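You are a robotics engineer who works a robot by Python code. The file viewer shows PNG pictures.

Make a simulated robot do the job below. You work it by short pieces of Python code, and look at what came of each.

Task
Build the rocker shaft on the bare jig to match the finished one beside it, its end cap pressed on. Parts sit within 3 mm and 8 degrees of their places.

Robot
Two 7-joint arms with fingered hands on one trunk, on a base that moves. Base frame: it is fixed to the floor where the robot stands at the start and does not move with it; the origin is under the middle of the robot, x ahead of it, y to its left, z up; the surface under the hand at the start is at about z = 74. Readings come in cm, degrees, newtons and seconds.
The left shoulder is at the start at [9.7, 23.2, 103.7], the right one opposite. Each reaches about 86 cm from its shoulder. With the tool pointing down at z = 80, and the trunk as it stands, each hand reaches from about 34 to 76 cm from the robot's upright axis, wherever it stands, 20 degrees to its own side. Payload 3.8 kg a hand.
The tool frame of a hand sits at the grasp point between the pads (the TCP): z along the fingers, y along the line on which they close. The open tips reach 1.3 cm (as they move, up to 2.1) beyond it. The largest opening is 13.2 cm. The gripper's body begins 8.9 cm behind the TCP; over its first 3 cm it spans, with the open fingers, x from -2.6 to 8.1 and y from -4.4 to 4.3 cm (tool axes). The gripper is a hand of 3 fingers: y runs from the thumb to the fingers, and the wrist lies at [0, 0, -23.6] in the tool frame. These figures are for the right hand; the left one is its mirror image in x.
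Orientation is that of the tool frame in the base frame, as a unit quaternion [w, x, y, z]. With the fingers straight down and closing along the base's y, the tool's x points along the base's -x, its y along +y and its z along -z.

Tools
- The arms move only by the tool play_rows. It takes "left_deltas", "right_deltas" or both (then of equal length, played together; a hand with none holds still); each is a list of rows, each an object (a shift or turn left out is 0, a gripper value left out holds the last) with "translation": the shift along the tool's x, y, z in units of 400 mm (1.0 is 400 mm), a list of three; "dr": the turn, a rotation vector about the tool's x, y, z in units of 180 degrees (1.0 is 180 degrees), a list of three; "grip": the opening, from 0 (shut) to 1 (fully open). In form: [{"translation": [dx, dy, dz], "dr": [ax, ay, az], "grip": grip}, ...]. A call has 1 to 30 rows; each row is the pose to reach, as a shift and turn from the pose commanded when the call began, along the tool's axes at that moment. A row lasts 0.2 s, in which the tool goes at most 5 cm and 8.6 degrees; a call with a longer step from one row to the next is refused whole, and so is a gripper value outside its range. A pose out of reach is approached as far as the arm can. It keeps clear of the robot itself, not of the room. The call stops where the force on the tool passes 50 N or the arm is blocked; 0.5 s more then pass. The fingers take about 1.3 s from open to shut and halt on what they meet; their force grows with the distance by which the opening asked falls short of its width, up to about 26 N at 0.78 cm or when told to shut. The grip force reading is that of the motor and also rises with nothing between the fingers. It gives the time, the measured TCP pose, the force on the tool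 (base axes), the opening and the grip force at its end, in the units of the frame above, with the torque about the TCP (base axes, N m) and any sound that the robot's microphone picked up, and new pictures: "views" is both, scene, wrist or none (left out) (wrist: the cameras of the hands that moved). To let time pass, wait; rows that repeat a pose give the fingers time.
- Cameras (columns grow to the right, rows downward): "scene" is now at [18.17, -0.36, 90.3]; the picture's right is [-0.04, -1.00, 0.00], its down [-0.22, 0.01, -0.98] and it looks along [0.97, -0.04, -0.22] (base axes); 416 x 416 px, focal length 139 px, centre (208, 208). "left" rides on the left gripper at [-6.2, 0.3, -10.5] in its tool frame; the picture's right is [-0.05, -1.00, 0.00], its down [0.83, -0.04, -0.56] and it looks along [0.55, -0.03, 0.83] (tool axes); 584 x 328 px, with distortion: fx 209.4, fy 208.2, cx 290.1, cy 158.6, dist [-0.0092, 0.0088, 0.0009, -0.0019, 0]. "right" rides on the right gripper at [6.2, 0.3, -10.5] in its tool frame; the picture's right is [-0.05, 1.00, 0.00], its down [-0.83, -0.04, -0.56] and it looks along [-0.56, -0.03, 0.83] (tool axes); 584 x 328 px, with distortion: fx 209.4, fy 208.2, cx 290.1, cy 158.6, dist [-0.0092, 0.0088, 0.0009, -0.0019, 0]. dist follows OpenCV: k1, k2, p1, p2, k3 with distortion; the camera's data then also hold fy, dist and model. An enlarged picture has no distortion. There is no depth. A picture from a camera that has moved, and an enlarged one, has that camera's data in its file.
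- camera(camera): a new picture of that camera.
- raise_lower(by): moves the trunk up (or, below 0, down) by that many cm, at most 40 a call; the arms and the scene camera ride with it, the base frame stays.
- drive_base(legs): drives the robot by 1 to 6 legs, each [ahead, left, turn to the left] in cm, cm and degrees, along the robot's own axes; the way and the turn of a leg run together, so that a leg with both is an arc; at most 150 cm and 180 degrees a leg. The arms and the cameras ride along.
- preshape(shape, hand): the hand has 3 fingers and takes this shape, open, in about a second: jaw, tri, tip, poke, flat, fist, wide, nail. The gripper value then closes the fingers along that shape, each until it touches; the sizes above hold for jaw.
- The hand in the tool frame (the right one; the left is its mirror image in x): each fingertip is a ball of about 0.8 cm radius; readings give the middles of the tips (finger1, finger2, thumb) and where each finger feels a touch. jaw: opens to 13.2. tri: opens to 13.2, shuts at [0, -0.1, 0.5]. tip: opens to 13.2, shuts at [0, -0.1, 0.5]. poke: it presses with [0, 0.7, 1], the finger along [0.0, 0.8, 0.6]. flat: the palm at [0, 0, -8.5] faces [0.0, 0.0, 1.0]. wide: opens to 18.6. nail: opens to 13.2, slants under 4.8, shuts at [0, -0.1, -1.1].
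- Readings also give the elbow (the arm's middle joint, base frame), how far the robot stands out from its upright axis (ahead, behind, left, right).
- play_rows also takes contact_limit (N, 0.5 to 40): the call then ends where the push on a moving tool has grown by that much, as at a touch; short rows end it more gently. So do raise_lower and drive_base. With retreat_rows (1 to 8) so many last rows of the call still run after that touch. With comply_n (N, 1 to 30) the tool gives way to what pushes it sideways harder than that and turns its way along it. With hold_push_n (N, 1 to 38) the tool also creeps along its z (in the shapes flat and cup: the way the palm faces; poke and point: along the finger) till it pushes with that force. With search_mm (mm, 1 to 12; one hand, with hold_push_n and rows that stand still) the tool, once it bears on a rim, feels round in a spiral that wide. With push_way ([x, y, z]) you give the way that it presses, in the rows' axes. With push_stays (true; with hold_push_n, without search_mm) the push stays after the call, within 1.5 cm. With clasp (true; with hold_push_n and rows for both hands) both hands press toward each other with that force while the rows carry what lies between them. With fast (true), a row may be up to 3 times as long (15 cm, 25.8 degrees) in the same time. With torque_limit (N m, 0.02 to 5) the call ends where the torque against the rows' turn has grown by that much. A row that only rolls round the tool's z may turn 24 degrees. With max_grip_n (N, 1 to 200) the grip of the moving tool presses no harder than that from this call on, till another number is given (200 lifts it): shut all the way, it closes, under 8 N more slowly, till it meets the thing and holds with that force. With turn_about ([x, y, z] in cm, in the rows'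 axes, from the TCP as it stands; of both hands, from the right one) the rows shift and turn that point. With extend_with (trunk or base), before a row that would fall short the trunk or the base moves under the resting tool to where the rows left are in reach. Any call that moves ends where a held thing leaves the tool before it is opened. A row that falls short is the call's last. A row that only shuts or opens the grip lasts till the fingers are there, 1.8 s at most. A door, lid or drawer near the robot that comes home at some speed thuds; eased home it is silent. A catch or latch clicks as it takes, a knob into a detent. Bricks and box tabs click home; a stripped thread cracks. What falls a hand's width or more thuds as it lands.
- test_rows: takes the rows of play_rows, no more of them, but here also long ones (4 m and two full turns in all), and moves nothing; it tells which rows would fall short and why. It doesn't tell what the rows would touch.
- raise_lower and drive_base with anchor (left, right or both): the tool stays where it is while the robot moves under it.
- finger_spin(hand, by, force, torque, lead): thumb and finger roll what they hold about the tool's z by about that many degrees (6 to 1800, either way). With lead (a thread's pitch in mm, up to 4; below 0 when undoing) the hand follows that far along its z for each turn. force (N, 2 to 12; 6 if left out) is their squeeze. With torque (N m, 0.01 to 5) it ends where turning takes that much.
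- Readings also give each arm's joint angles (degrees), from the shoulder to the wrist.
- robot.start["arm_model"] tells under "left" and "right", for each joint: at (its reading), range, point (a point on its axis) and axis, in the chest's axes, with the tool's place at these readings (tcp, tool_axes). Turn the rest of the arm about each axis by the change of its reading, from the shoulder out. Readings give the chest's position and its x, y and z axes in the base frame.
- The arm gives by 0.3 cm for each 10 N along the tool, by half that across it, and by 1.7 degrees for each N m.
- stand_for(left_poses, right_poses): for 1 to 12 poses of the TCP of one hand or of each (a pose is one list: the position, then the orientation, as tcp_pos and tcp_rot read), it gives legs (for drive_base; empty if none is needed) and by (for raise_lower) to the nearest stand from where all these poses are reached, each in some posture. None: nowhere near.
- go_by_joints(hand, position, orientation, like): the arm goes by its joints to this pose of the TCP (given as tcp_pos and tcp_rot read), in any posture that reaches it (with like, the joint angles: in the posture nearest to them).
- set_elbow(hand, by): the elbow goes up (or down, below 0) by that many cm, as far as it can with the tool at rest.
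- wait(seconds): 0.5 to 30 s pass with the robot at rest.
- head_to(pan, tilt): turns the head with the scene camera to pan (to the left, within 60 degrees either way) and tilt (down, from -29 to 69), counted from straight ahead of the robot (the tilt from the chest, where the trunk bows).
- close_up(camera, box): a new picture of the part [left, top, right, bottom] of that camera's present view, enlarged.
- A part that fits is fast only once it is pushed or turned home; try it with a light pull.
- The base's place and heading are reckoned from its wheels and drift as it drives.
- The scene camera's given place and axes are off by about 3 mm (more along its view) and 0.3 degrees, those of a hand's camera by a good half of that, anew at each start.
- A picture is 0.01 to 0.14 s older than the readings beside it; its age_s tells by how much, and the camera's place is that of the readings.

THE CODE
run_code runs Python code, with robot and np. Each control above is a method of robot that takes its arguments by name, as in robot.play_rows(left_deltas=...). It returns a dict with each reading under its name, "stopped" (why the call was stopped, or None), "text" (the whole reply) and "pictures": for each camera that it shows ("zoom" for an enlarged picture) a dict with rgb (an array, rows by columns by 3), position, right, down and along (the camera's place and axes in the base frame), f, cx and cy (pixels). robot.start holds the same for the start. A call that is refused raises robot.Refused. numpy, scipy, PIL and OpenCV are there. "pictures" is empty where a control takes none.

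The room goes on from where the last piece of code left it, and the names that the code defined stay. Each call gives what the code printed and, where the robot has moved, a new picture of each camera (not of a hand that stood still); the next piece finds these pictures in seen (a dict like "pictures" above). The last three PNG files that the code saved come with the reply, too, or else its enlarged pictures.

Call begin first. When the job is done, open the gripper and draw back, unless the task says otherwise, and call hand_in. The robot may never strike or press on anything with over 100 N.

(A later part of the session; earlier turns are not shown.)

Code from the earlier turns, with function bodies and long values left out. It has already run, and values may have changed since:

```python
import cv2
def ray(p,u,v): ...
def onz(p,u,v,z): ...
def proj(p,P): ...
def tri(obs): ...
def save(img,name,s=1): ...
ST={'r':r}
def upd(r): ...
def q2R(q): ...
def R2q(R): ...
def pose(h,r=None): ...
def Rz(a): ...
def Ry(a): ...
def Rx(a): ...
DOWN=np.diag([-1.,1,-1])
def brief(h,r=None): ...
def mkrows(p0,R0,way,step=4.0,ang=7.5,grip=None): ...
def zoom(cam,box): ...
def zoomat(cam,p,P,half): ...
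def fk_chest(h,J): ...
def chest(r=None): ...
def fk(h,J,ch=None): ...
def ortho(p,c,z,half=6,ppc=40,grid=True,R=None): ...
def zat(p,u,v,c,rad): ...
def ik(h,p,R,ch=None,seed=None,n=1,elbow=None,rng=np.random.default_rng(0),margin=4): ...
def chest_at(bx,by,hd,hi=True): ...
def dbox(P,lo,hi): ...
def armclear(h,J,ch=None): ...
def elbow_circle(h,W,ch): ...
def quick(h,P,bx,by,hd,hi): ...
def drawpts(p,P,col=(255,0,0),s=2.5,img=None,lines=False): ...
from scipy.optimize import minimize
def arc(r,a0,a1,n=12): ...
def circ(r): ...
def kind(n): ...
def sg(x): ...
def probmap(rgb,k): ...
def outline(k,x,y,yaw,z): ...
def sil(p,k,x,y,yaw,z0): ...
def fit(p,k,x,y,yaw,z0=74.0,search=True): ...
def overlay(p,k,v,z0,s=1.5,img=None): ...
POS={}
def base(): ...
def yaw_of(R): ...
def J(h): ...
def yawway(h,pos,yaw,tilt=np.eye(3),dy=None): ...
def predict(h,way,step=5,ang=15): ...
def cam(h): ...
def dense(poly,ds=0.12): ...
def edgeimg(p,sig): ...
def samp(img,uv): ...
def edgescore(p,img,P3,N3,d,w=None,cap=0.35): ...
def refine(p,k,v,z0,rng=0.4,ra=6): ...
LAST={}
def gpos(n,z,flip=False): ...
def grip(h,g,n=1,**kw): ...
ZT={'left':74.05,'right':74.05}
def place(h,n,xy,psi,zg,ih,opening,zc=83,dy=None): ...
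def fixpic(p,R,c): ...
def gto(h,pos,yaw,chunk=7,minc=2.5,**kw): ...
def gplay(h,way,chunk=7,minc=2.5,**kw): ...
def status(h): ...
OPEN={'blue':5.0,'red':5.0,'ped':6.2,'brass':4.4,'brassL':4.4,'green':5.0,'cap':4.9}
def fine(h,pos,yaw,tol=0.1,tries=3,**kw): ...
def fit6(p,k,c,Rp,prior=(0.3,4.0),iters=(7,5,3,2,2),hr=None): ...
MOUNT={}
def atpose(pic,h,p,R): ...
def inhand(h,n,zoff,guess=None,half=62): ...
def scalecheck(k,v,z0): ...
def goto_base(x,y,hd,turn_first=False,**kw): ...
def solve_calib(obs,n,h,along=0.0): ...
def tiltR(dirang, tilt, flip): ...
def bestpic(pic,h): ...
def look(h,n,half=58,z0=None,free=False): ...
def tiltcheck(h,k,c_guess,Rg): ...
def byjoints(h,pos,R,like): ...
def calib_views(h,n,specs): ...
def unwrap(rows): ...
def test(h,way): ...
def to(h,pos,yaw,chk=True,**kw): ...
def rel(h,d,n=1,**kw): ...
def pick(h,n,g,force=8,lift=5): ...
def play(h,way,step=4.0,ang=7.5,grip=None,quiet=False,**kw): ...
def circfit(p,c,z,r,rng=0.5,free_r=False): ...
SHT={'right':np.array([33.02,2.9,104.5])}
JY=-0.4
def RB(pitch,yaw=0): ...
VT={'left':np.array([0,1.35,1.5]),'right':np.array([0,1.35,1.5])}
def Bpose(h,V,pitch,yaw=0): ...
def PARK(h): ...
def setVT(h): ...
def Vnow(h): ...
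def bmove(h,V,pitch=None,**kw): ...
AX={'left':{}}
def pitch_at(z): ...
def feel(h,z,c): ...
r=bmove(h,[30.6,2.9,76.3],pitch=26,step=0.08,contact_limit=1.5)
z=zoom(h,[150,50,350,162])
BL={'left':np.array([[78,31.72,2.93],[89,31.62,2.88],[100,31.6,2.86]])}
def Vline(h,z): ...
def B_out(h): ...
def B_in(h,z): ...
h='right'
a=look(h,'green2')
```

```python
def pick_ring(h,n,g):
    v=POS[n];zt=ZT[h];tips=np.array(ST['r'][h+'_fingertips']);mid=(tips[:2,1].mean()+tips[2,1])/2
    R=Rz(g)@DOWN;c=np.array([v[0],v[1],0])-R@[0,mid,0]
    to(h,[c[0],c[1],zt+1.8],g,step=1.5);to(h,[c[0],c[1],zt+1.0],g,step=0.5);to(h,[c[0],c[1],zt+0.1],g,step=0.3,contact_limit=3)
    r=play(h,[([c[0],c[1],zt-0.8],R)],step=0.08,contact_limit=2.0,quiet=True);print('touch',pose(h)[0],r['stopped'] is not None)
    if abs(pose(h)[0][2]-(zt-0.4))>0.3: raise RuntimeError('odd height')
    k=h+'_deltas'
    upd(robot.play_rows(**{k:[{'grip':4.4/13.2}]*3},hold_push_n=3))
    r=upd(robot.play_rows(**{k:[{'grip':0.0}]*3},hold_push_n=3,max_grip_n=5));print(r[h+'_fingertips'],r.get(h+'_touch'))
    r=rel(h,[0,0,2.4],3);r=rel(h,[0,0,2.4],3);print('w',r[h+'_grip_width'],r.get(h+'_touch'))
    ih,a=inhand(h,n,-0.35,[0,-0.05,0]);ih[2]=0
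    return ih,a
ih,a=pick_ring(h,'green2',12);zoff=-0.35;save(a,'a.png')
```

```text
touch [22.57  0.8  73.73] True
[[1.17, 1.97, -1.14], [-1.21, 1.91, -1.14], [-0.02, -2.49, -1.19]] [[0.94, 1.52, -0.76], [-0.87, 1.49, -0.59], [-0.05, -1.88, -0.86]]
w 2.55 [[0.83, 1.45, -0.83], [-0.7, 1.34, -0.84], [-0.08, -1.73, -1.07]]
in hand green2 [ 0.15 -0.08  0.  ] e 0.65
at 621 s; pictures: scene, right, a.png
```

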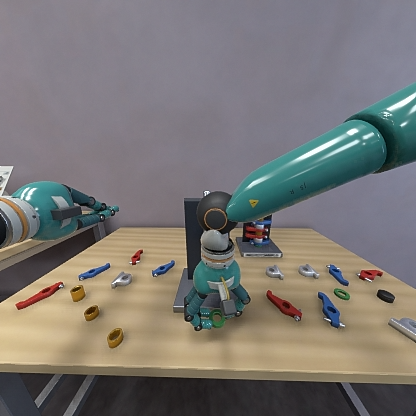

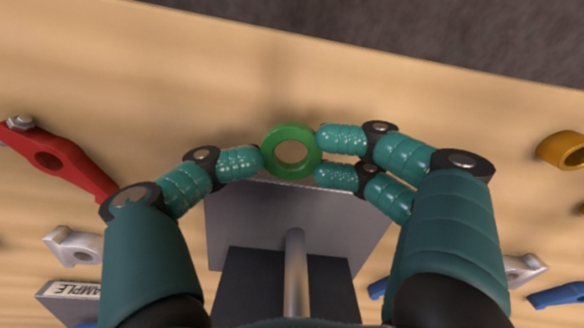

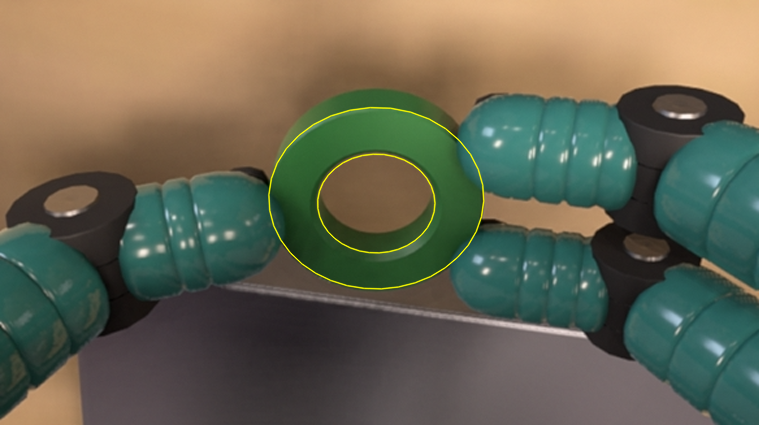

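```python
def shaftfit(p,c,zt,rng=0.6):
    P,N=dense(circ(1.0),0.06);o=np.array(p['position'])
    def model(u):
        d=o[:2]-u[:2];D=np.linalg.norm(d);e=d/D;pts=[];nn=[];w=[]
        if D>1.0:
            al=np.arccos(0.9/D)
            for s in (1,-1):
                n=Rz(np.degrees(s*al))[:2,:2]@e
                for z in np.linspace(zt-0.25,zt-1.3,10): pts.append([*(u[:2]+0.9*n),z]);nn.append([*n,0]);w.append(1.0)
            vis=(P@e)<0.9/D
        else: vis=np.ones(len(P),bool)
        A=np.c_[P*0.9+u[:2],np.full(len(P),zt-0.2)][vis]
        B=np.c_[P*0.68+u[:2],np.full(len(P),zt)]
        PP=np.vstack([np.array(pts).reshape(-1,3),A,B]);NN=np.vstack([np.array(nn).reshape(-1,3),np.c_[N,np.zeros(len(N))][vis],np.c_[N,np.zeros(len(N))]])
        return PP,NN,np.r_[w,np.ones(len(A)),np.full(len(B),0.12)]
    def sc(u,img,d):
        PP,NN,W=model(np.array(u));return -float((W*edgescore(p,img,PP,NN,d,cap=0.4)).sum()/W.sum())
    img=edgeimg(p,2.0)
    u=np.array(min((sc([c[0]+dx,c[1]+dy],img,2.5),(c[0]+dx,c[1]+dy)) for dx in np.arange(-rng,rng+.01,0.05) for dy in np.arange(-rng,rng+.01,0.05))[1])
    img=edgeimg(p,1.2)
    r=minimize(lambda u:sc(u,img,1.5),u,method='Nelder-Mead',options=dict(initial_simplex=np.vstack([u,u+0.03*np.eye(2)]),xatol=0.001,fatol=1e-5))
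    return r.x,-r.fun,drawpts(p,model(r.x)[0][::3],(0,255,0),1.3)
def view_shaft(h,g,off,zoff):
    """go to the viewing pose; returns the shaft's top in the tool frame"""
    s=1 if h=='right' else -1;R=Rz(g)@DOWN;S=SHT[h]
    P=S-R@np.array([s*off[0],off[1],0])+[0,0,zoff+2.0]
    gto(h,P,g,chunk=12,minc=2,step=3);fine(h,P,g,tol=0.25,tries=2);upd(robot.wait(seconds=0.5))
    p,R=pose(h);dz=p[2]-S[2];t=R.T@(S-p);c=DOWN@t
    O=np.zeros(3);z=atpose(zoomat(h,atpose(cam(h),h,O,DOWN),c,30),h,O,DOWN)
    u,e,im=shaftfit(z,c,c[2]);ts=DOWN@np.array([u[0],u[1],c[2]])
    print('shaft in tool',ts,'expected',t,'world',p+R@ts,'e %.2f'%e,'tilt',np.degrees(R[:2,2]))
    return ts,im
def trel(h,d,n=1,dr=None,**kw):
    d=np.array(d,float)/40;rows=[{'translation':[float(x) for x in d*(i+1)/n]} for i in range(n)]
    if dr is not None:
        for i,row in enumerate(rows): row['dr']=[float(x)/180*(i+1)/n for x in dr]
    return upd(robot.play_rows(**{h+'_deltas':rows},**kw))
gto(h,[21.5,-3,95],20,chunk=9,minc=2,step=2.5);gto(h,[22,-5,107],60,chunk=13,minc=2,step=2.5);gto(h,[24,-3,107],180,minc=2)
ts,b=view_shaft(h,180,(4.5,0),zoff)
ih,a=inhand(h,'green2',zoff,ih);save(np.hstack([a,b]),'a.png');status(h)
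```

```text
shaft in tool [4.56 0.08 1.61] expected [4.47 0.06 1.61] world [ 33.1    2.88 104.5 ] e 0.87 tilt [-0.11  0.11]
in hand green2 [ 0.18 -0.09  0.  ] e 0.58
right [ 28.55   2.97 106.12] yaw 179.9 F [0.0, 0.7, 0.3] w 2.47 gf 5.1 J [106, 31, -73, 75, -79, 95, -23] E [15.0, -23.0, 127.0] clear [8.6, 27.7, 38.8, 48.4]
at 631 s; pictures: scene, right, a.png
```

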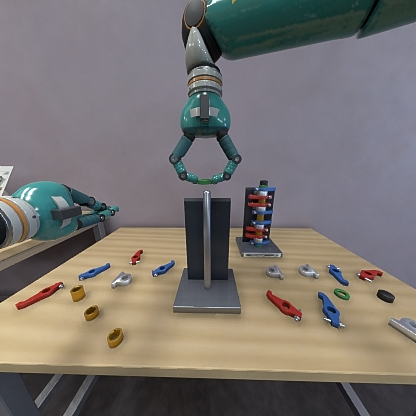

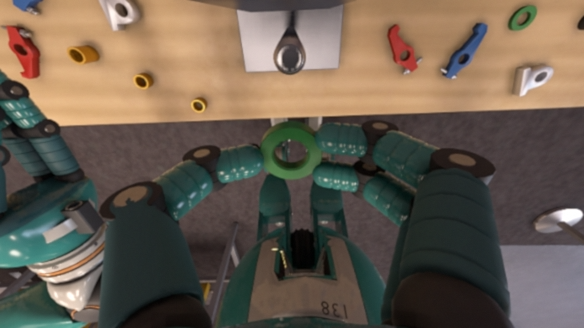

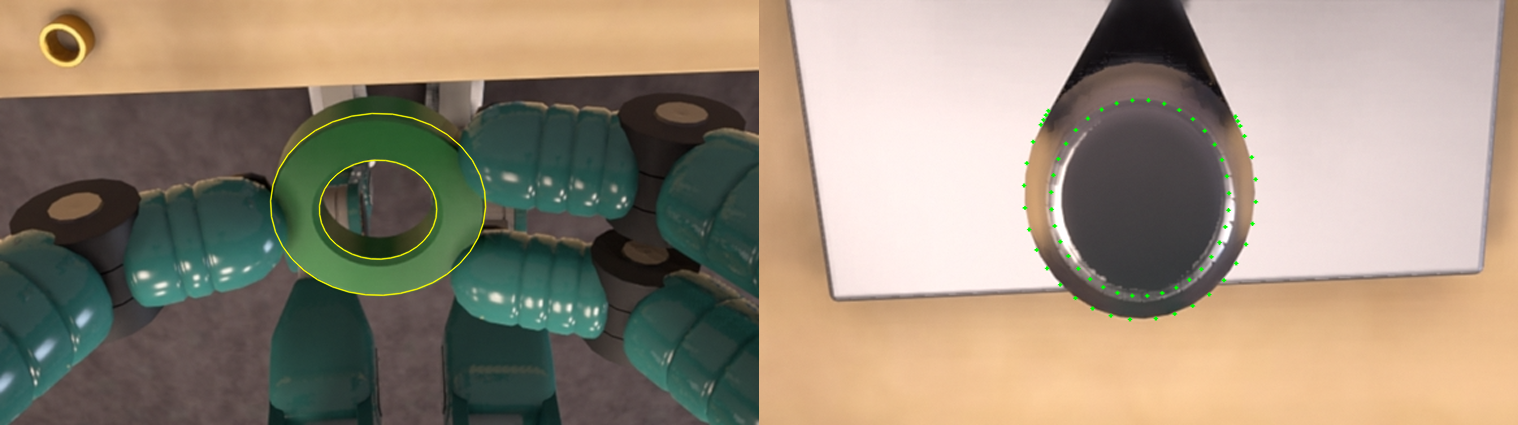

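```python
def meanF(h,t=0.8):
    r=upd(robot.wait(seconds=t));return np.array(r[h+'_mean force'])
def align(h,ts,ih,zoff):
    trel(h,[ts[0]-ih[0],ts[1]-ih[1],0],3);trel(h,[0,0,ts[2]-zoff-0.4],2)
    F=meanF(h);print('aligned at',pose(h)[0],'F0',F);return F
F0=align(h,ts,ih,zoff)
s=cam('scene');z1=zoomat('scene',s,SHT[h]+[0,0,0.5],20)['rgb']
r=trel(h,[0,0,1.4],20,contact_limit=1.5);print(r['stopped']);F=meanF(h);print(pose(h)[0],'bottom',pose(h)[0][2]-zoff-104.5,'dF',F-F0,ST['r'][h+'_grip_width'])
z2=zoomat('scene',s,SHT[h]+[0,0,0.5],20)['rgb'];z3=zoom(h,[210,105,380,200])['rgb']
save(np.hstack([z1,z2,cv2.resize(z3,(743,416))]),'a.png')
```

```text
aligned at [ 32.76   2.85 104.65] F0 [-0.11  0.06 -0.13]
stopped in row 15 (right hand): the force on the tool changed by as much as was asked; the commanded pose now lies on the row's line, as far along as the tool got
[ 32.89   2.58 103.78] bottom -0.37000000000000455 dF [0.08 1.5  0.5 ] 2.53
at 639 s; pictures: scene, right, a.png
```

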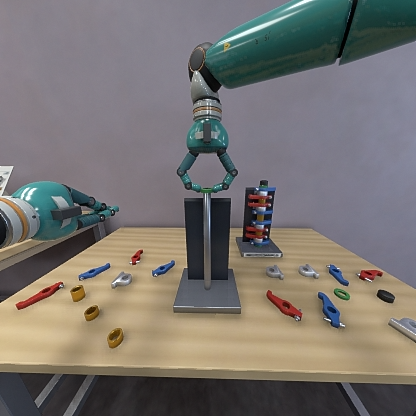

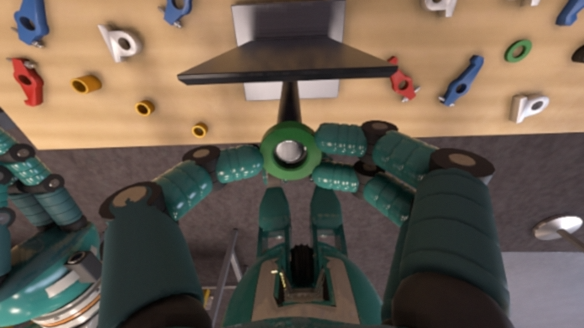

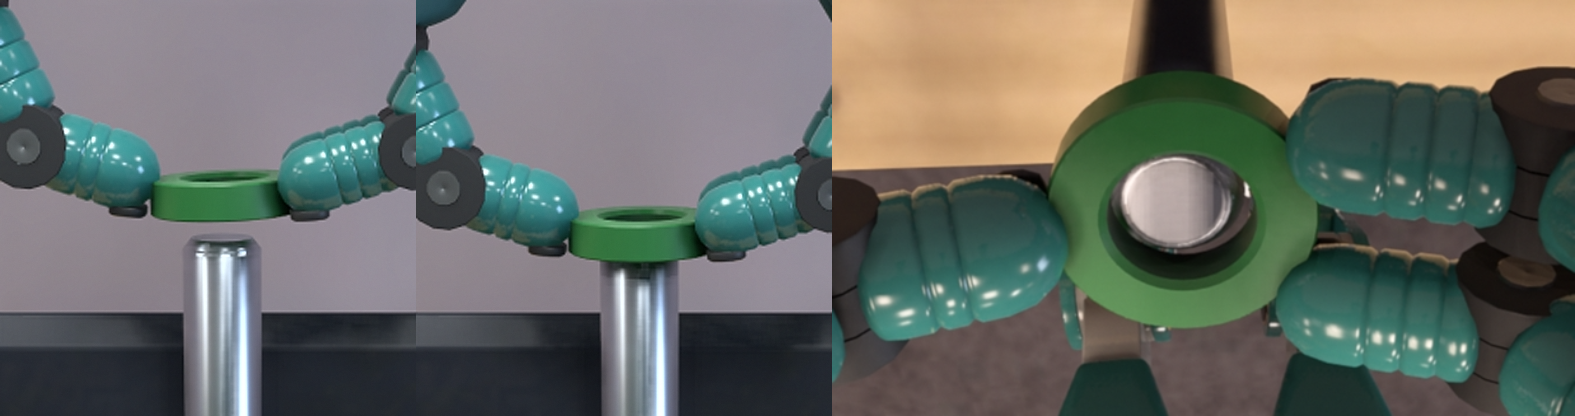

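```python
def thread(h,zoff,zbot,F0,lim=1.8,maxit=10):
    """lower until the part's bottom is at zbot, relieving side forces"""
    for it in range(maxit):
        F=meanF(h,0.6)-F0;p,R=pose(h);left=p[2]-zoff-zbot
        print('  bottom %.2f'%(p[2]-zoff),'xy',p[:2],'dF',F,'w',ST['r'][h+'_grip_width'])
        if left<0.12 and np.linalg.norm(F[:2])<1.2: return True
        if np.linalg.norm(F)>6: raise RuntimeError('force')
        if np.linalg.norm(F[:2])>0.7:
            d=0.06*F[:2];rel(h,[d[0],d[1],0],1)
        elif F[2]>1.8: raise RuntimeError('blocked')
        if left>=0.12:
            d=min(left,2.8);r=rel(h,[0,0,-d],int(d/0.1)+1,contact_limit=lim)
    return False
print(thread(h,zoff,101.7,F0))
B_in('left',99.9)
z3=zoom('left',[190,40,390,152])['rgb'];z4=zoom(h,[210,105,380,200])['rgb'];save(np.hstack([z3,z4]),'a.png',1.3)
```

```text
bottom 104.13 xy [32.89  2.57] dF [-0.2   2.12  0.96] w 2.53
  bottom 102.89 xy [32.99  2.76] dF [-0.02  0.9  -0.6 ] w 2.53
  bottom 101.74 xy [33.03  2.72] dF [-0.12 -0.95  0.26] w 0.88
True
B in [ 31.57   2.84 100.05] want [31.6   2.86 99.9 ] None
at 653 s; pictures: scene, right, left, a.png
```

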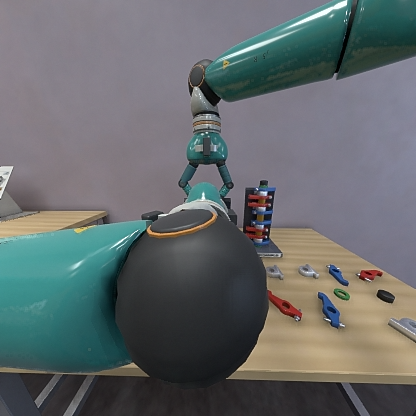

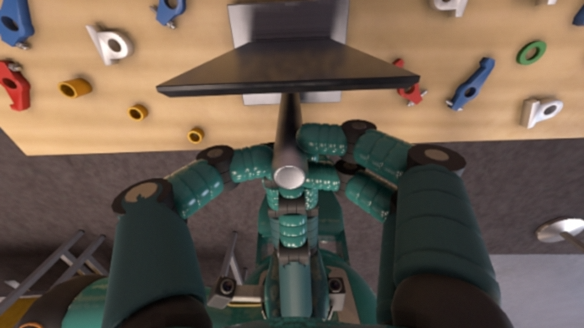

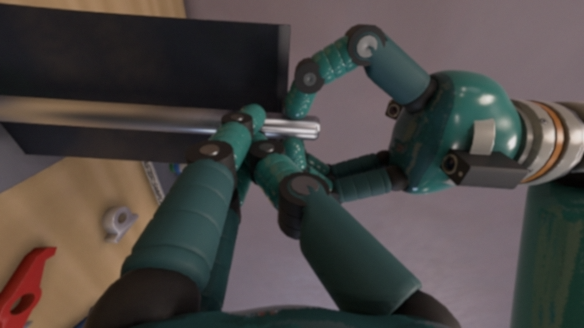

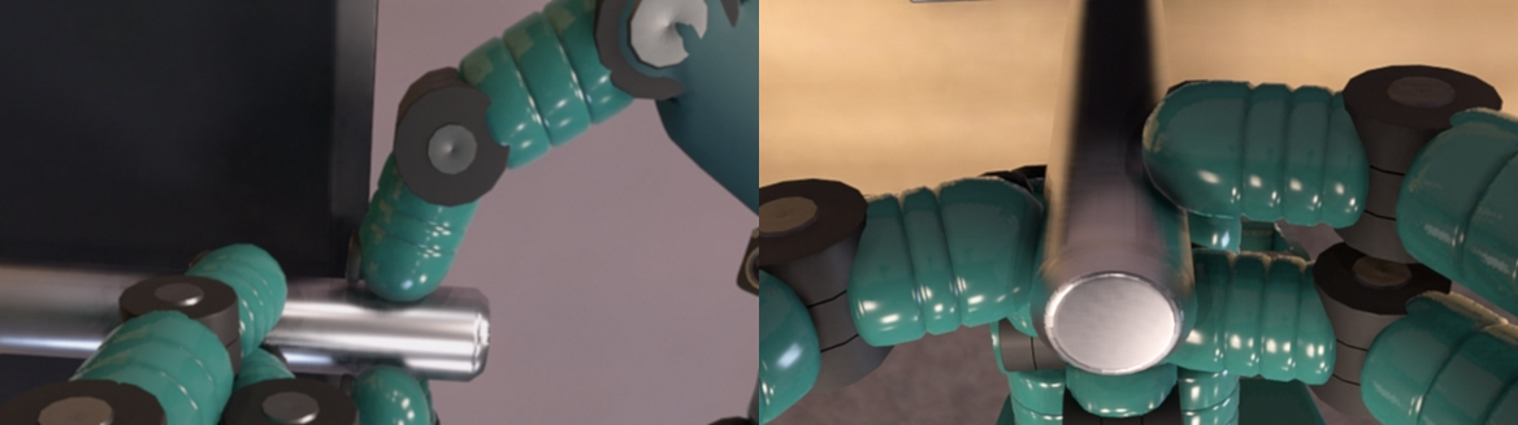

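```python
grip(h,4.4/13.2);rel(h,[0,0,6],4)
B_out('left')
gto(h,[27,-8,110],180,chunk=12)
upd(robot.head_to(pan=0,tilt=30));s=cam('scene');z=zoomat('scene',s,[33,2.9,77],18);save(z['rgb'],'a.png',1.5)
```

```text
at 662 s; pictures: scene, right, left, a.png
```

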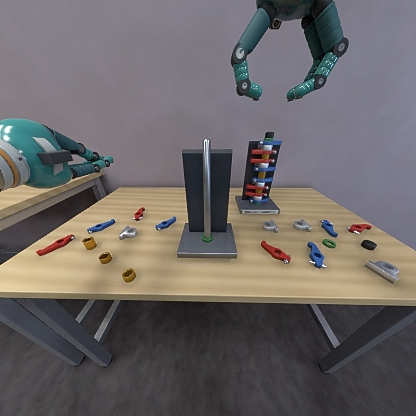

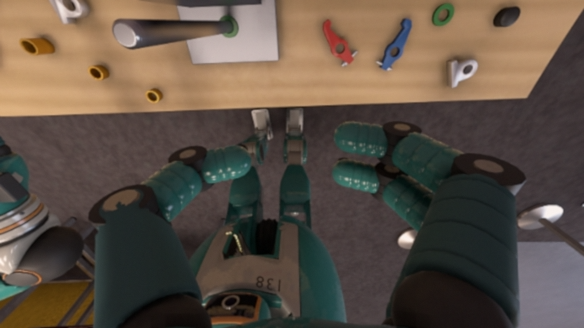

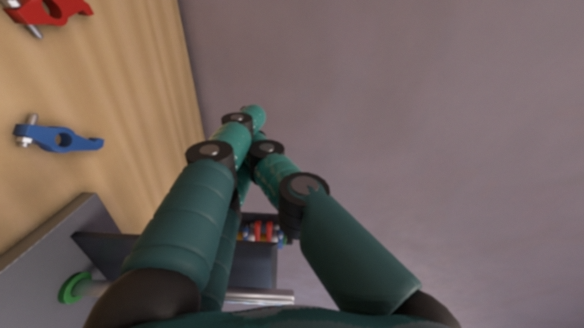

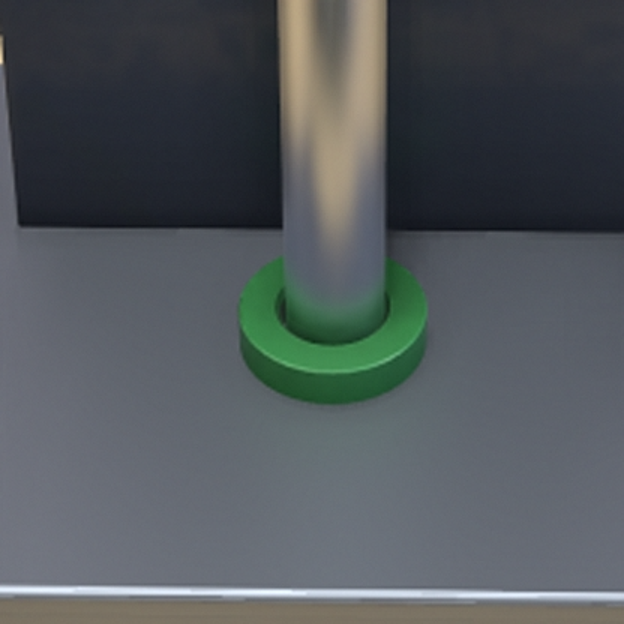

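```python
LOG=['green ring slid out of pinch on shaft and ran down alone; seated ok']
STACK=[('green2',76.1,76.9)]
upd(robot.preshape(shape='jaw',hand=h));grip(h,5/13.2)
def grasp_yaw(h,n):
    """hand turn for the grasp: plain if the wrist can do it, else flipped (rockers)"""
    return POS[n][2]-90
def fetch(h,n,g,force=8,via=None):
    k=kind(n);v=POS[n]
    for w in (via or []): gto(h,w,g,chunk=12,grip=OPEN[k]/13.2)
    gto(h,[v[0],v[1],80.5 if k!='brassL' else 82.5],g,chunk=12,grip=OPEN[k]/13.2);status(h)
    old=v[2];a=look(h,n)
    if k in('blue','red','ped'): g=g+((POS[n][2]-old+180)%360-180)
    zg,ih,b=pick(h,n,g,force=force,lift=5)
    return zg-ZT[h],ih,np.hstack([a,b])
n='blue1';print(POS[n])
zoff,ih,a=fetch(h,n,POS[n][2]+90,via=[[27,-22,100]]);save(a,'a.png')
```

```text
[ 27.26 -28.07  65.63]
right [ 27.06 -28.38  80.42] yaw 155.5 F [-0.5, -0.3, -0.6] w 5.0 gf 0.1 J [70, 65, -80, 92, -96, 69, -23] E [5.0, -45.0, 115.0] clear [20.3, 22.5, 13.1, 50.0]
blue1 [ 27.35 -27.95  63.13] q 0.93 -> [ 27.34 -27.96  62.62] e 0.82
table touch at 75.47
gripped at [ 27.27 -28.05  75.63] F [-0.1, 0.1, -0.5] w 2.59 tips [[1.11, 2.1, 0.54], [-1.2, 2.01, 0.49], [-0.02, -2.13, 0.42]] touch [[0.98, 1.51, 0.44], [-0.69, 1.51, 0.49], [0.09, -1.35, 0.48]]
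lifted w 2.39 gf 7.8
in hand blue1 [  0.14   0.15 -87.54] e 0.72
at 678 s; pictures: scene, right, a.png
```

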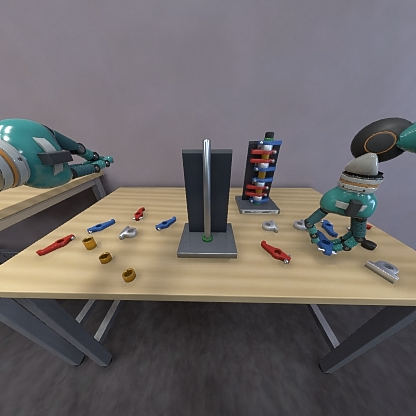

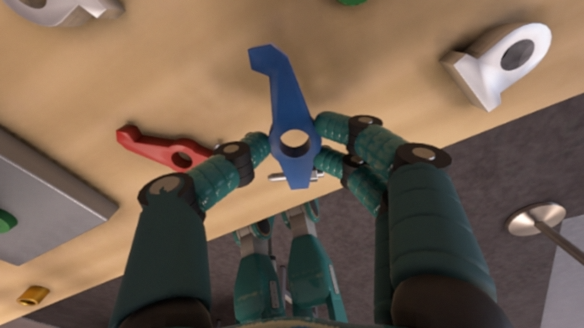

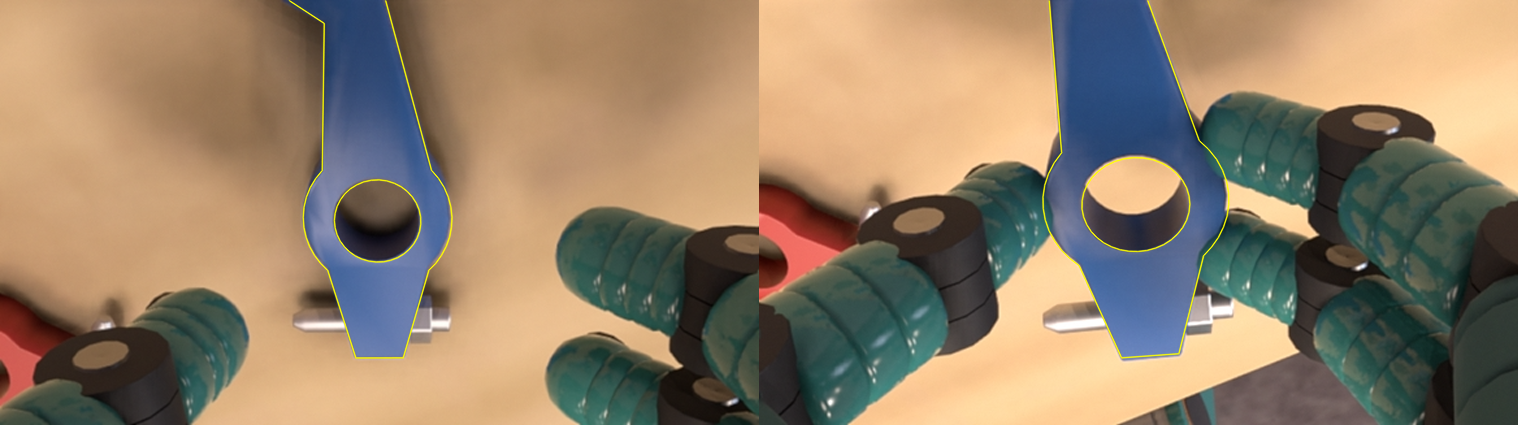

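```python
def other(h): return 'left' if h=='right' else 'right'
def carry(h,g):
    s=-1 if h=='right' else 1;p,R=pose(h)
    gto(h,[min(p[0],34),2.9+s*max(s*(p[1]-2.9),19),max(p[2],97)],yaw_of(R),chunk=12,step=3)
    gto(h,[31,2.9+s*15,109],g,chunk=15,step=3)
def bring(h,n,zoff,ih,useB=True,g=None,zB=99.7):
    k=kind(n)
    if g is None: g=JY-ih[2] if k in('blue','red','ped') else -90
    carry(h,g)
    off=(4.7,-2.5*np.sign(ih[2])) if k in('blue','red') else ((4.7,-1.5) if k=='ped' else (4.5,0))
    s=1 if h=='right' else -1;P=SHT[h]-Rz(g)@DOWN@np.array([s*off[0],off[1],0])+[0,0,zoff+2.0]
    gto(h,P,g,chunk=12,minc=2,step=3)
    if useB: B_in(other(h),zB)
    ih2,a=inhand(h,n,zoff,ih)
    if k in('blue','red','ped'):
        if abs(ih2[2]-ih[2])>1: g=JY-ih2[2]
    else: ih2[2]=0
    ts,b=view_shaft(h,g,off,zoff);status(h)
    return ts,ih2,np.hstack([a,b])
ts,ih,a=bring(h,n,zoff,ih);save(a,'a.png')
F0=align(h,ts,ih,zoff)
save(zoom('left',[190,40,390,152])['rgb'],'b.png',1.3)
```

```text
B in [31.29  2.89 99.63] want [31.6   2.86 99.7 ] None
in hand blue1 [  0.15   0.14 -87.39] e 0.70
shaft in tool [4.81 2.45 3.4 ] expected [4.71 2.48 3.4 ] world [ 33.05   2.79 104.5 ] e 0.72 tilt [0. 0.]
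right [ 35.73   7.48 107.9 ] yaw 87.2 F [-1.4, -0.2, -0.1] w 2.37 gf 7.8 J [113, 10, -76, 30, -79, 98, 47] E [13.0, -11.0, 127.0] clear [10.0, 25.9, 40.6, 41.2]
aligned at [ 33.26   3.1  106.34] F0 [ 0.39  0.21 -0.52]
at 694 s; pictures: scene, right, left, a.png, b.png
```

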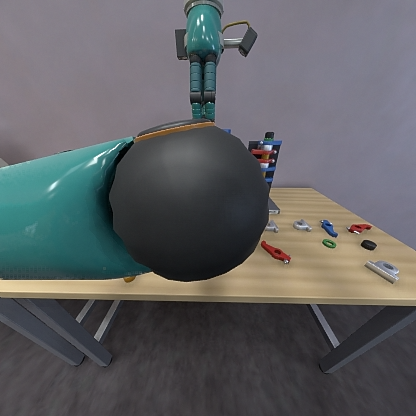

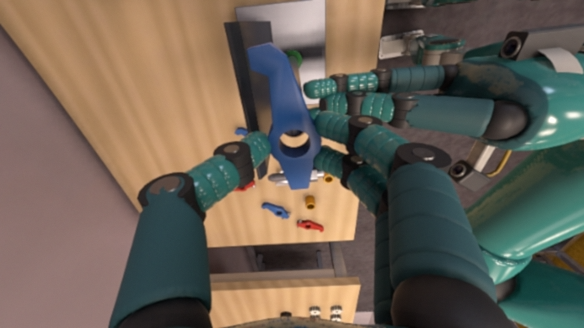

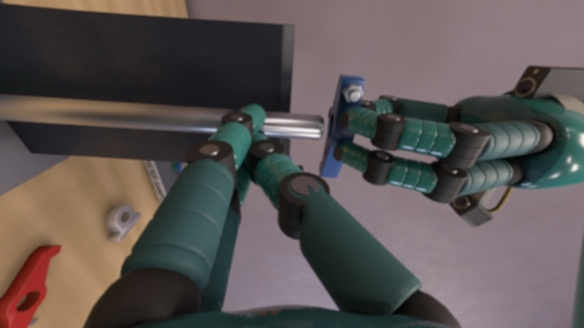

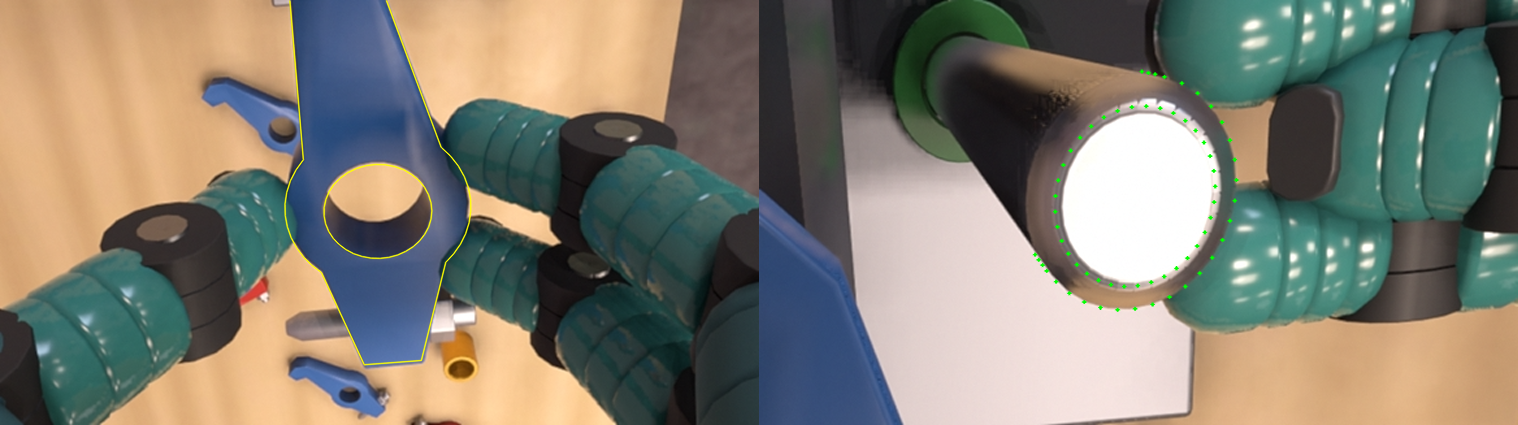

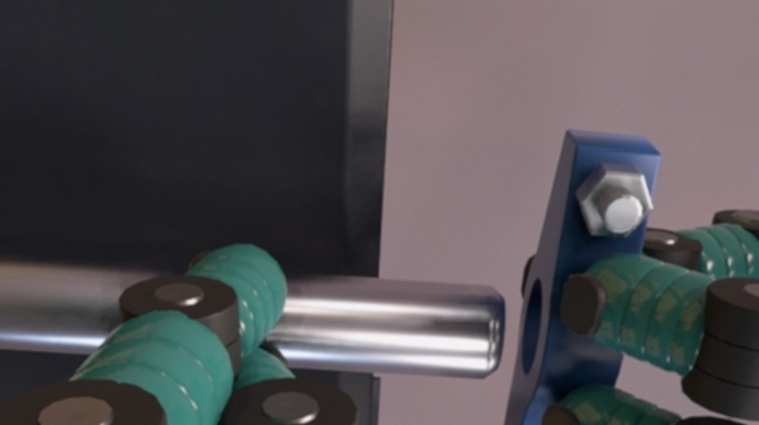

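```python
def B_fine(h,z):
    V=Vline(h,z)
    for i in range(3):
        upd(robot.wait(seconds=0.5));e=V-Vnow(h)
        if np.linalg.norm(e[:2])<0.1: break
        r=rel(h,0.8*e,3,contact_limit=1.5)
        if r['stopped']: print('B touched');break
    print('B at',Vnow(h),'want',V)
def nudge(h,ih,S):
    p,R=pose(h);e=S[:2]-(p+R@[ih[0],ih[1],0])[:2];print('rest error',e)
    if np.linalg.norm(e)>0.08: rel(h,[*(0.6*e),0],1)
B_fine('left',99.7)
nudge(h,ih,np.array([33.04,2.86]))
ok=thread(h,zoff,101.9,F0);print(ok)
save(np.hstack([zoom('left',[190,40,390,152])['rgb'],zoom(h,[190,70,400,188])['rgb']]),'a.png',1.3)
```

```text
B at [31.58  2.85 99.45] want [31.6   2.86 99.7 ]
rest error [-0.07 -0.1 ]
  bottom 104.92 xy [33.26  3.11] dF [-0.27 -0.56 -0.37] w 2.49
  bottom 102.59 xy [33.22  3.13] dF [-0.34 -2.8  -0.45] w 2.4
  bottom 101.94 xy [33.35  2.97] dF [-2.    0.84  0.07] w 2.45
  bottom 101.98 xy [33.32  2.83] dF [-0.1   0.2   0.13] w 2.45
True
at 708 s; pictures: scene, right, a.png
```

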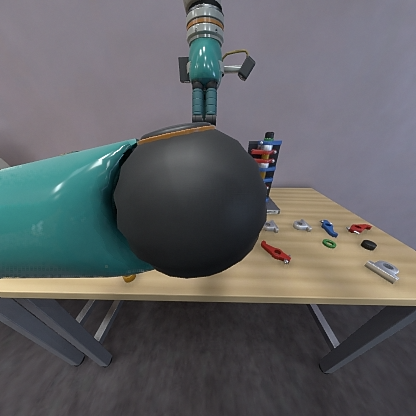

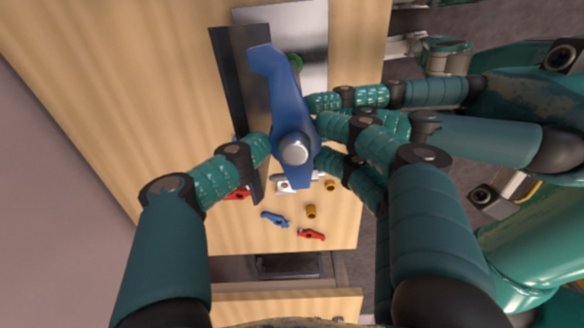

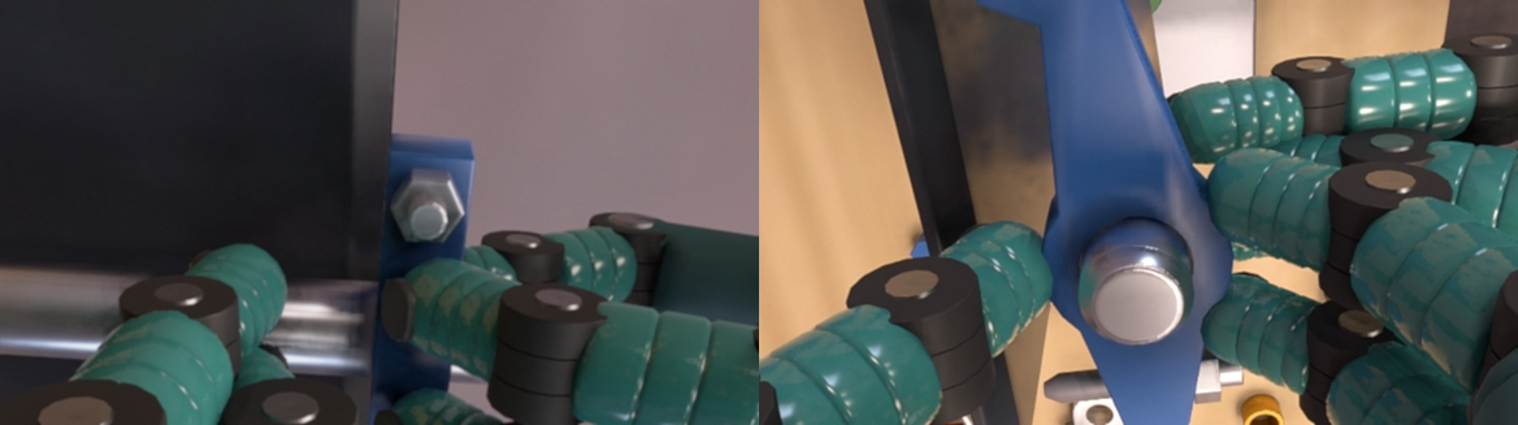

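```python
def release(h,extra=0.9):
    w=ST['r'][h+'_grip_width'];r=grip(h,(w+0.25+extra)/13.2);snd(r)
    r=rel(h,[0,0,1.0],4);r=rel(h,[0,0,5.0],4)
def snd(r):
    for l in r['text'].split('\n'):
        if any(w in l.lower() for w in('sound','heard','thud','click','microphone')): print('SOUND',l)
def B_down(h,seat,lim=3.0):
    zend=seat+1.0
    for it in range(12):
        z=Vnow(h)[2]
        if z<zend+0.12: break
        z2=max(zend,z-8.0) if z>zend+1.6 else zend
        if z2==zend and z>zend+1.6: z2=zend+0.8
        zs=np.linspace(z,z2,max(2,int((z-z2)/0.45)+2))[1:]
        r=play(h,[Bpose(h,Vline(h,zz),pitch_at(zz)) for zz in zs],step=0.6,contact_limit=lim,quiet=True);snd(r)
        if r['stopped']: print('B stop at',Vnow(h),r[h+'_wrist_force'],r['stopped'][:60]);return False
    print('B down at',Vnow(h),ST['r'][h+'_wrist_force']);return True
rel('left',[0,0,0.75],4,contact_limit=2)
release(h)
a=zoom('left',[190,40,390,152])['rgb']
ok=B_down('left',STACK[-1][2])
save(np.hstack([a,zoom('left',[190,40,390,152])['rgb']]),'a.png',1.3)
```

```text
B stop at [31.6   2.74 90.09] [-2.7, 0.6, -1.0] stopped in row 6 (left hand): the force on the tool changed
at 718 s; pictures: scene, right, left, a.png
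```

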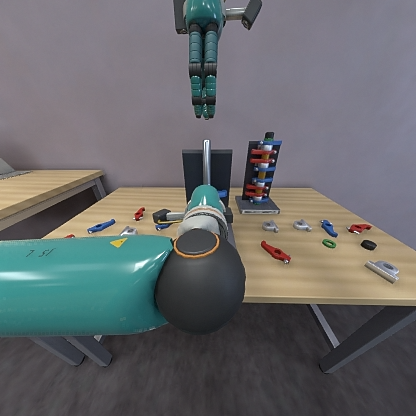

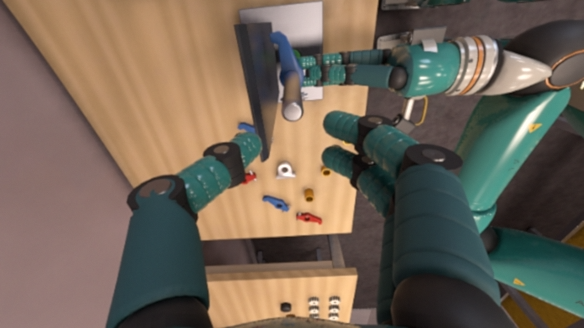

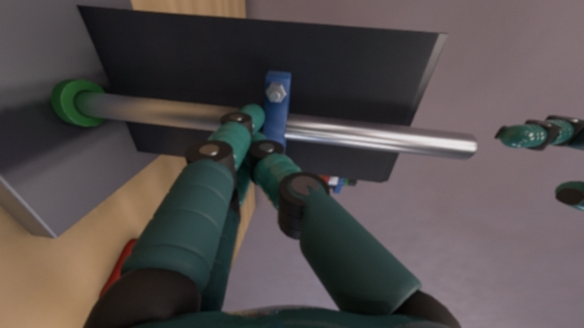

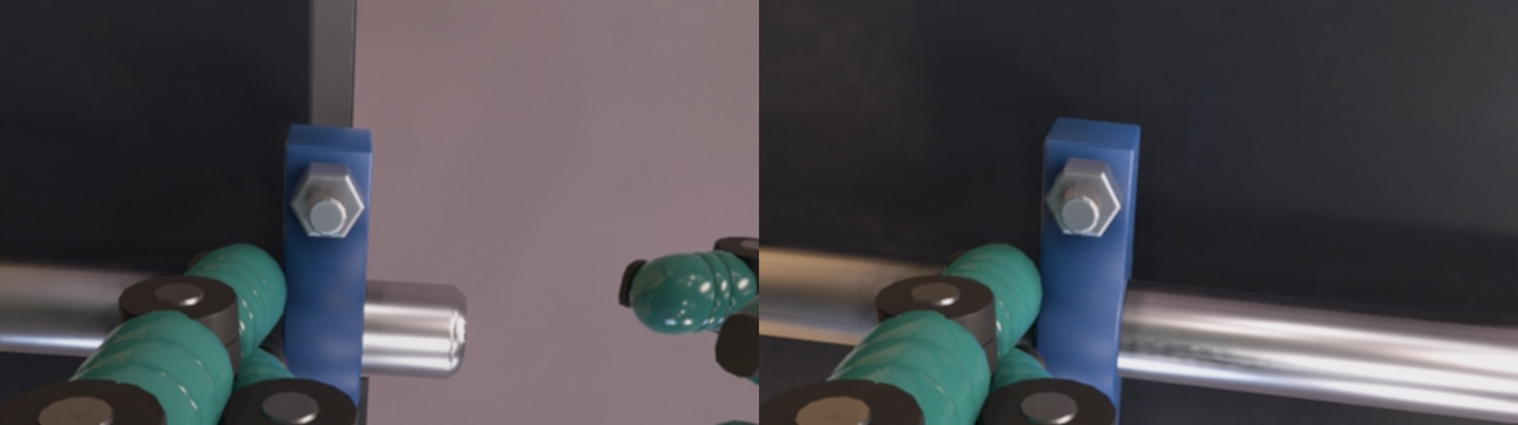

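```python
def B_down(h,seat,lim=3.0,off=(0,0)):
    zend=seat+1.0;off=np.array([off[0],off[1],0.]);F0=np.zeros(3)
    for it in range(16):
        z=Vnow(h)[2]
        if z<zend+0.15: break
        z2=max(zend+0.8,z-6.0) if z>zend+1.2 else zend
        zs=np.linspace(z,z2,max(2,int((z-z2)/(0.45 if z2>zend else 0.15))+2))[1:]
        r=play(h,[Bpose(h,Vline(h,zz)+off,pitch_at(zz)) for zz in zs],step=0.6,contact_limit=lim if z2>zend else 2.0,quiet=True);snd(r)
        F=meanF(h,0.5)
        if r['stopped'] or np.linalg.norm(F[:2])>1.2:
            print('  B feels',F,'at',Vnow(h),bool(r['stopped']))
            if Vnow(h)[2]<zend+0.3: break
            if np.linalg.norm(F[:2])>0.8:
                d=np.r_[0.04*F[:2],0];rel(h,1.5*d,1);off+=0.6*d
    print('B down at',Vnow(h),ST['r'][h+'_wrist_force'],'off',off);return Vnow(h)[2]<zend+0.4
def B_leave(h):
    r=rel(h,[-1.6,0,0],16,contact_limit=3);snd(r)
    if r['stopped']: print('leave stopped',r[h+'_wrist_force']);rel(h,[0,0,0.1]);rel(h,[-1.4,0,0],10)
rel('left',[-0.15,0,0])
ok=B_down('left',STACK[-1][2],off=(-0.08,0))
a=zoom('left',[190,40,390,152])['rgb']
if ok: B_leave('left')
save(np.hstack([a,zoom('left',[190,40,390,152])['rgb']]),'a.png',1.3)
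```

```text
B feels [-0.36 -0.35  0.32] at [31.54  2.83 77.78] True
B down at [31.54  2.83 77.78] [-0.8, 0.1, 1.0] off [-0.08  0.    0.  ]
at 732 s; pictures: scene, left, a.png
```

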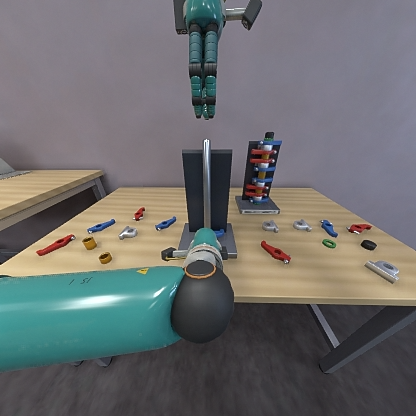

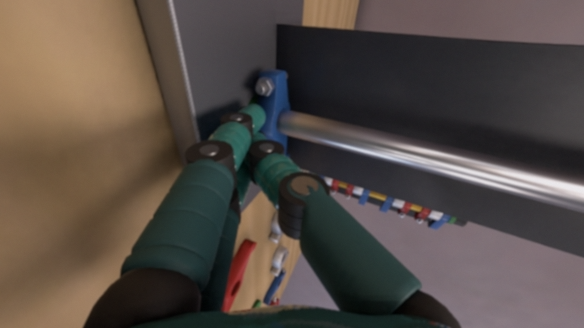

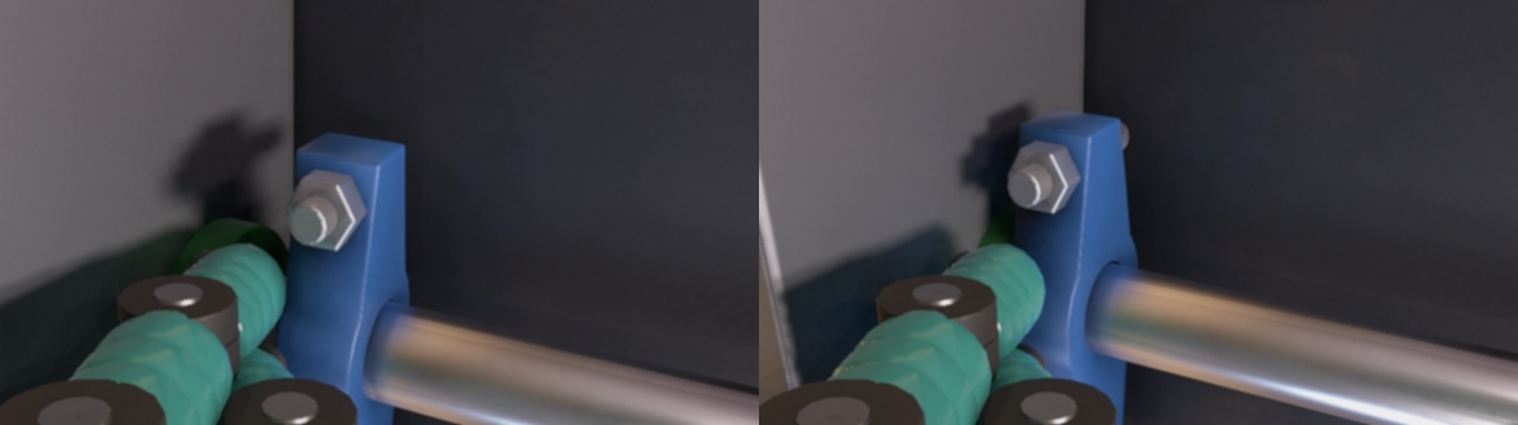

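```python
def angle(p,k,z0,c=None):
    c=SHT['right'][:2] if c is None else c
    best=None
    for a0 in (-12,0,12):
        v,q=refine(p,k,[c[0],c[1],a0],z0,rng=0.32,ra=6)
        if best is None or q>best[1]: best=(v,q)
    return best
def check(h,k,z0,move=True):
    if move:
        g=90 if abs((yaw_of(pose(h)[1])-90+180)%360-180)<90 else -90
        cy=(Rz(g)@DOWN@MOUNT[h][0])[1]
        gto(h,[30.3,2.9+0.25*cy,110.5],g,chunk=12,grip=0.6)
    upd(robot.wait(seconds=0.5));p=cam(h);D=np.linalg.norm(p['position']-[33,2.9,z0])
    z=bestpic(zoomat(h,p,[33,2.9,z0+1],max(28,209*7.2/D)),h)
    v,q=angle(z,k,z0);print(k,'at z0',z0,'pose',v,'angle to jig %.1f'%(v[2]-JY),'e %.2f'%q)
    return v[2]-JY,overlay(z,k,v,z0,1.3)
an,a=check(h,'blue',76.9)
B_out('left')
s=cam('scene');z=zoomat('scene',s,[33,2.9,78],24);v,q=angle(z,'blue',76.9);print(v,q)
save(np.hstack([a,cv2.resize(overlay(z,'blue',v,76.9,1.0),(425,425))]),'a.png')
```

```text
blue at z0 76.9 pose [32.99  2.99  2.95] angle to jig 3.4 e 0.63
[33.26  2.54  4.81] 0.5843777727028152
at 737 s; pictures: scene, right, left, a.png
```

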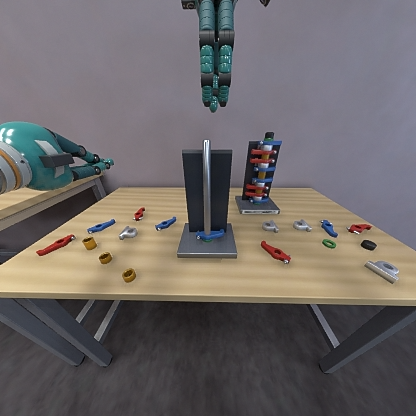

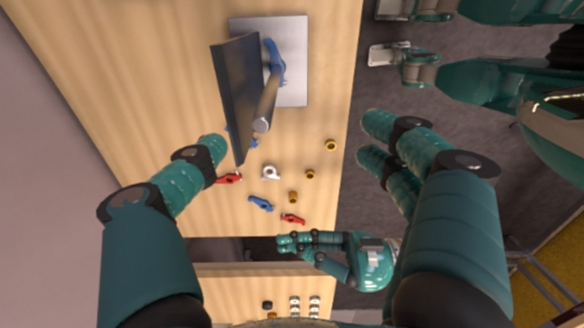

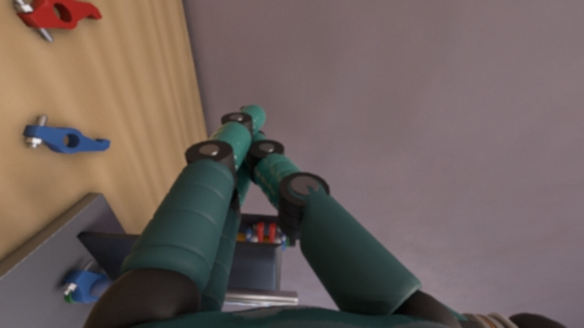

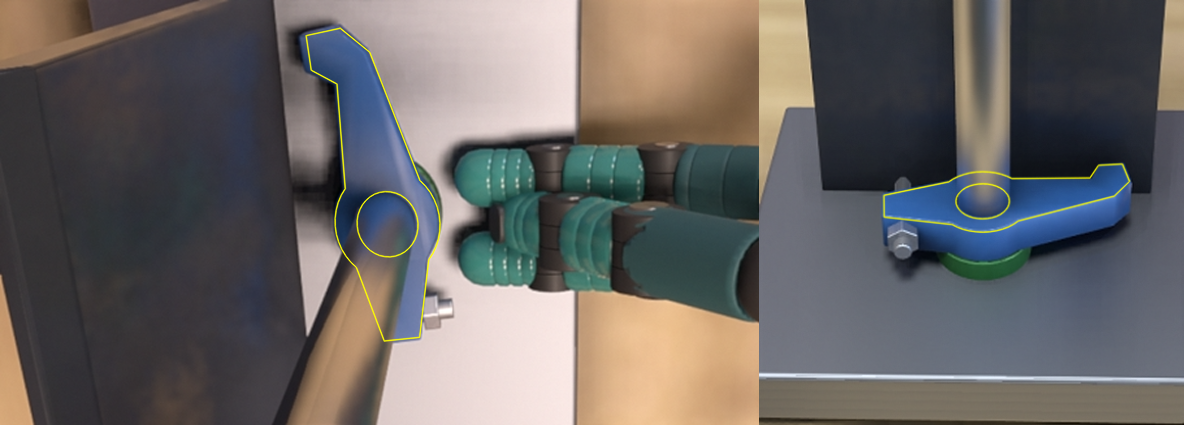

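```python
def quickangle(h,k,z0,a0):
    p=LAST.get('chk') if False else cam(h);D=np.linalg.norm(p['position']-[33,2.9,z0])
    z=bestpic(zoomat(h,p,[33,2.9,z0+1],max(28,209*7.2/D)),h)
    v,q=refine(z,k,[33.0,2.92,a0+JY],z0,rng=0.32,ra=6);return v[2]-JY,overlay(z,k,v,z0,1.3)
def B_to(h,V):
    """from the waiting pose to a point in front of the stack"""
    s=1 if h=='left' else -1;z=max(V[2],90);way=[]
    if abs(Vnow(h)[1]-2.9)>15:
        way=[Bpose(h,[29.8,2.9+s*11,z],pitch_at(z)),Bpose(h,[V[0],V[1],z],pitch_at(z))]
        if V[2]<86: way.append(Bpose(h,[V[0],V[1],86],pitch_at(86)))
    way.append(Bpose(h,[V[0],V[1],V[2]+(0.6 if V[2]<79 else 0)],pitch_at(V[2])))
    r=play(h,way,step=2.5,quiet=True)
    if r['stopped']: raise RuntimeError('B stopped')
    bmove(h,V,step=0.3,contact_limit=3)
def square(hA,k,z0,an,goal=1.0):
    hB=other(hA);side=1 if an>0 else -1          # push on the +y side to turn clockwise
    tail=(side==1)==(k=='blue')
    if tail: yl,xc,lev=2.65,-1.55-0.8,2.65
    else: yl,xc,lev=3.85,-0.40-0.8*0.96,3.6
    c=Vline(hB,z0+0.7)+[1.35,0,0];P=Rz(an)@[xc,side*yl,0]+c;V=P+[0,side*1.2,0]
    B_to(hB,V-[0.9,0,0]);bmove(hB,V-[0.3,0,0],step=0.1,contact_limit=2);im=None
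    for i in range(14):
        an,im=quickangle(hA,k,z0,an);print('  V',Vnow(hB),'angle %.1f'%an)
        if an*side<goal: break
        r=rel(hB,[min(0.12,max(0.05,0.6*lev*np.radians(abs(an)))),0,0],2,contact_limit=3);upd(robot.wait(seconds=0.5))
        if r['stopped']: print('stopped');break
    rel(hB,[-0.9,0,0],3);an,im2=quickangle(hA,k,z0,an);print('final angle %.1f'%an)
    return an,np.hstack([im,im2])
an,a=square(h,'blue',76.9,an);save(a,'a.png')
```

```text
V [30.13  6.75 77.67] angle 3.2
  V [30.29  6.69 77.57] angle 3.2
  V [30.34  6.69 77.65] angle 3.3
  V [30.34  6.75 77.73] angle 3.3
  V [30.43  6.82 77.49] angle 3.3
  V [30.42  6.82 77.49] angle 3.2
  V [30.69  6.69 77.61] angle 0.4
final angle 0.4
at 751 s; pictures: scene, left, a.png
```

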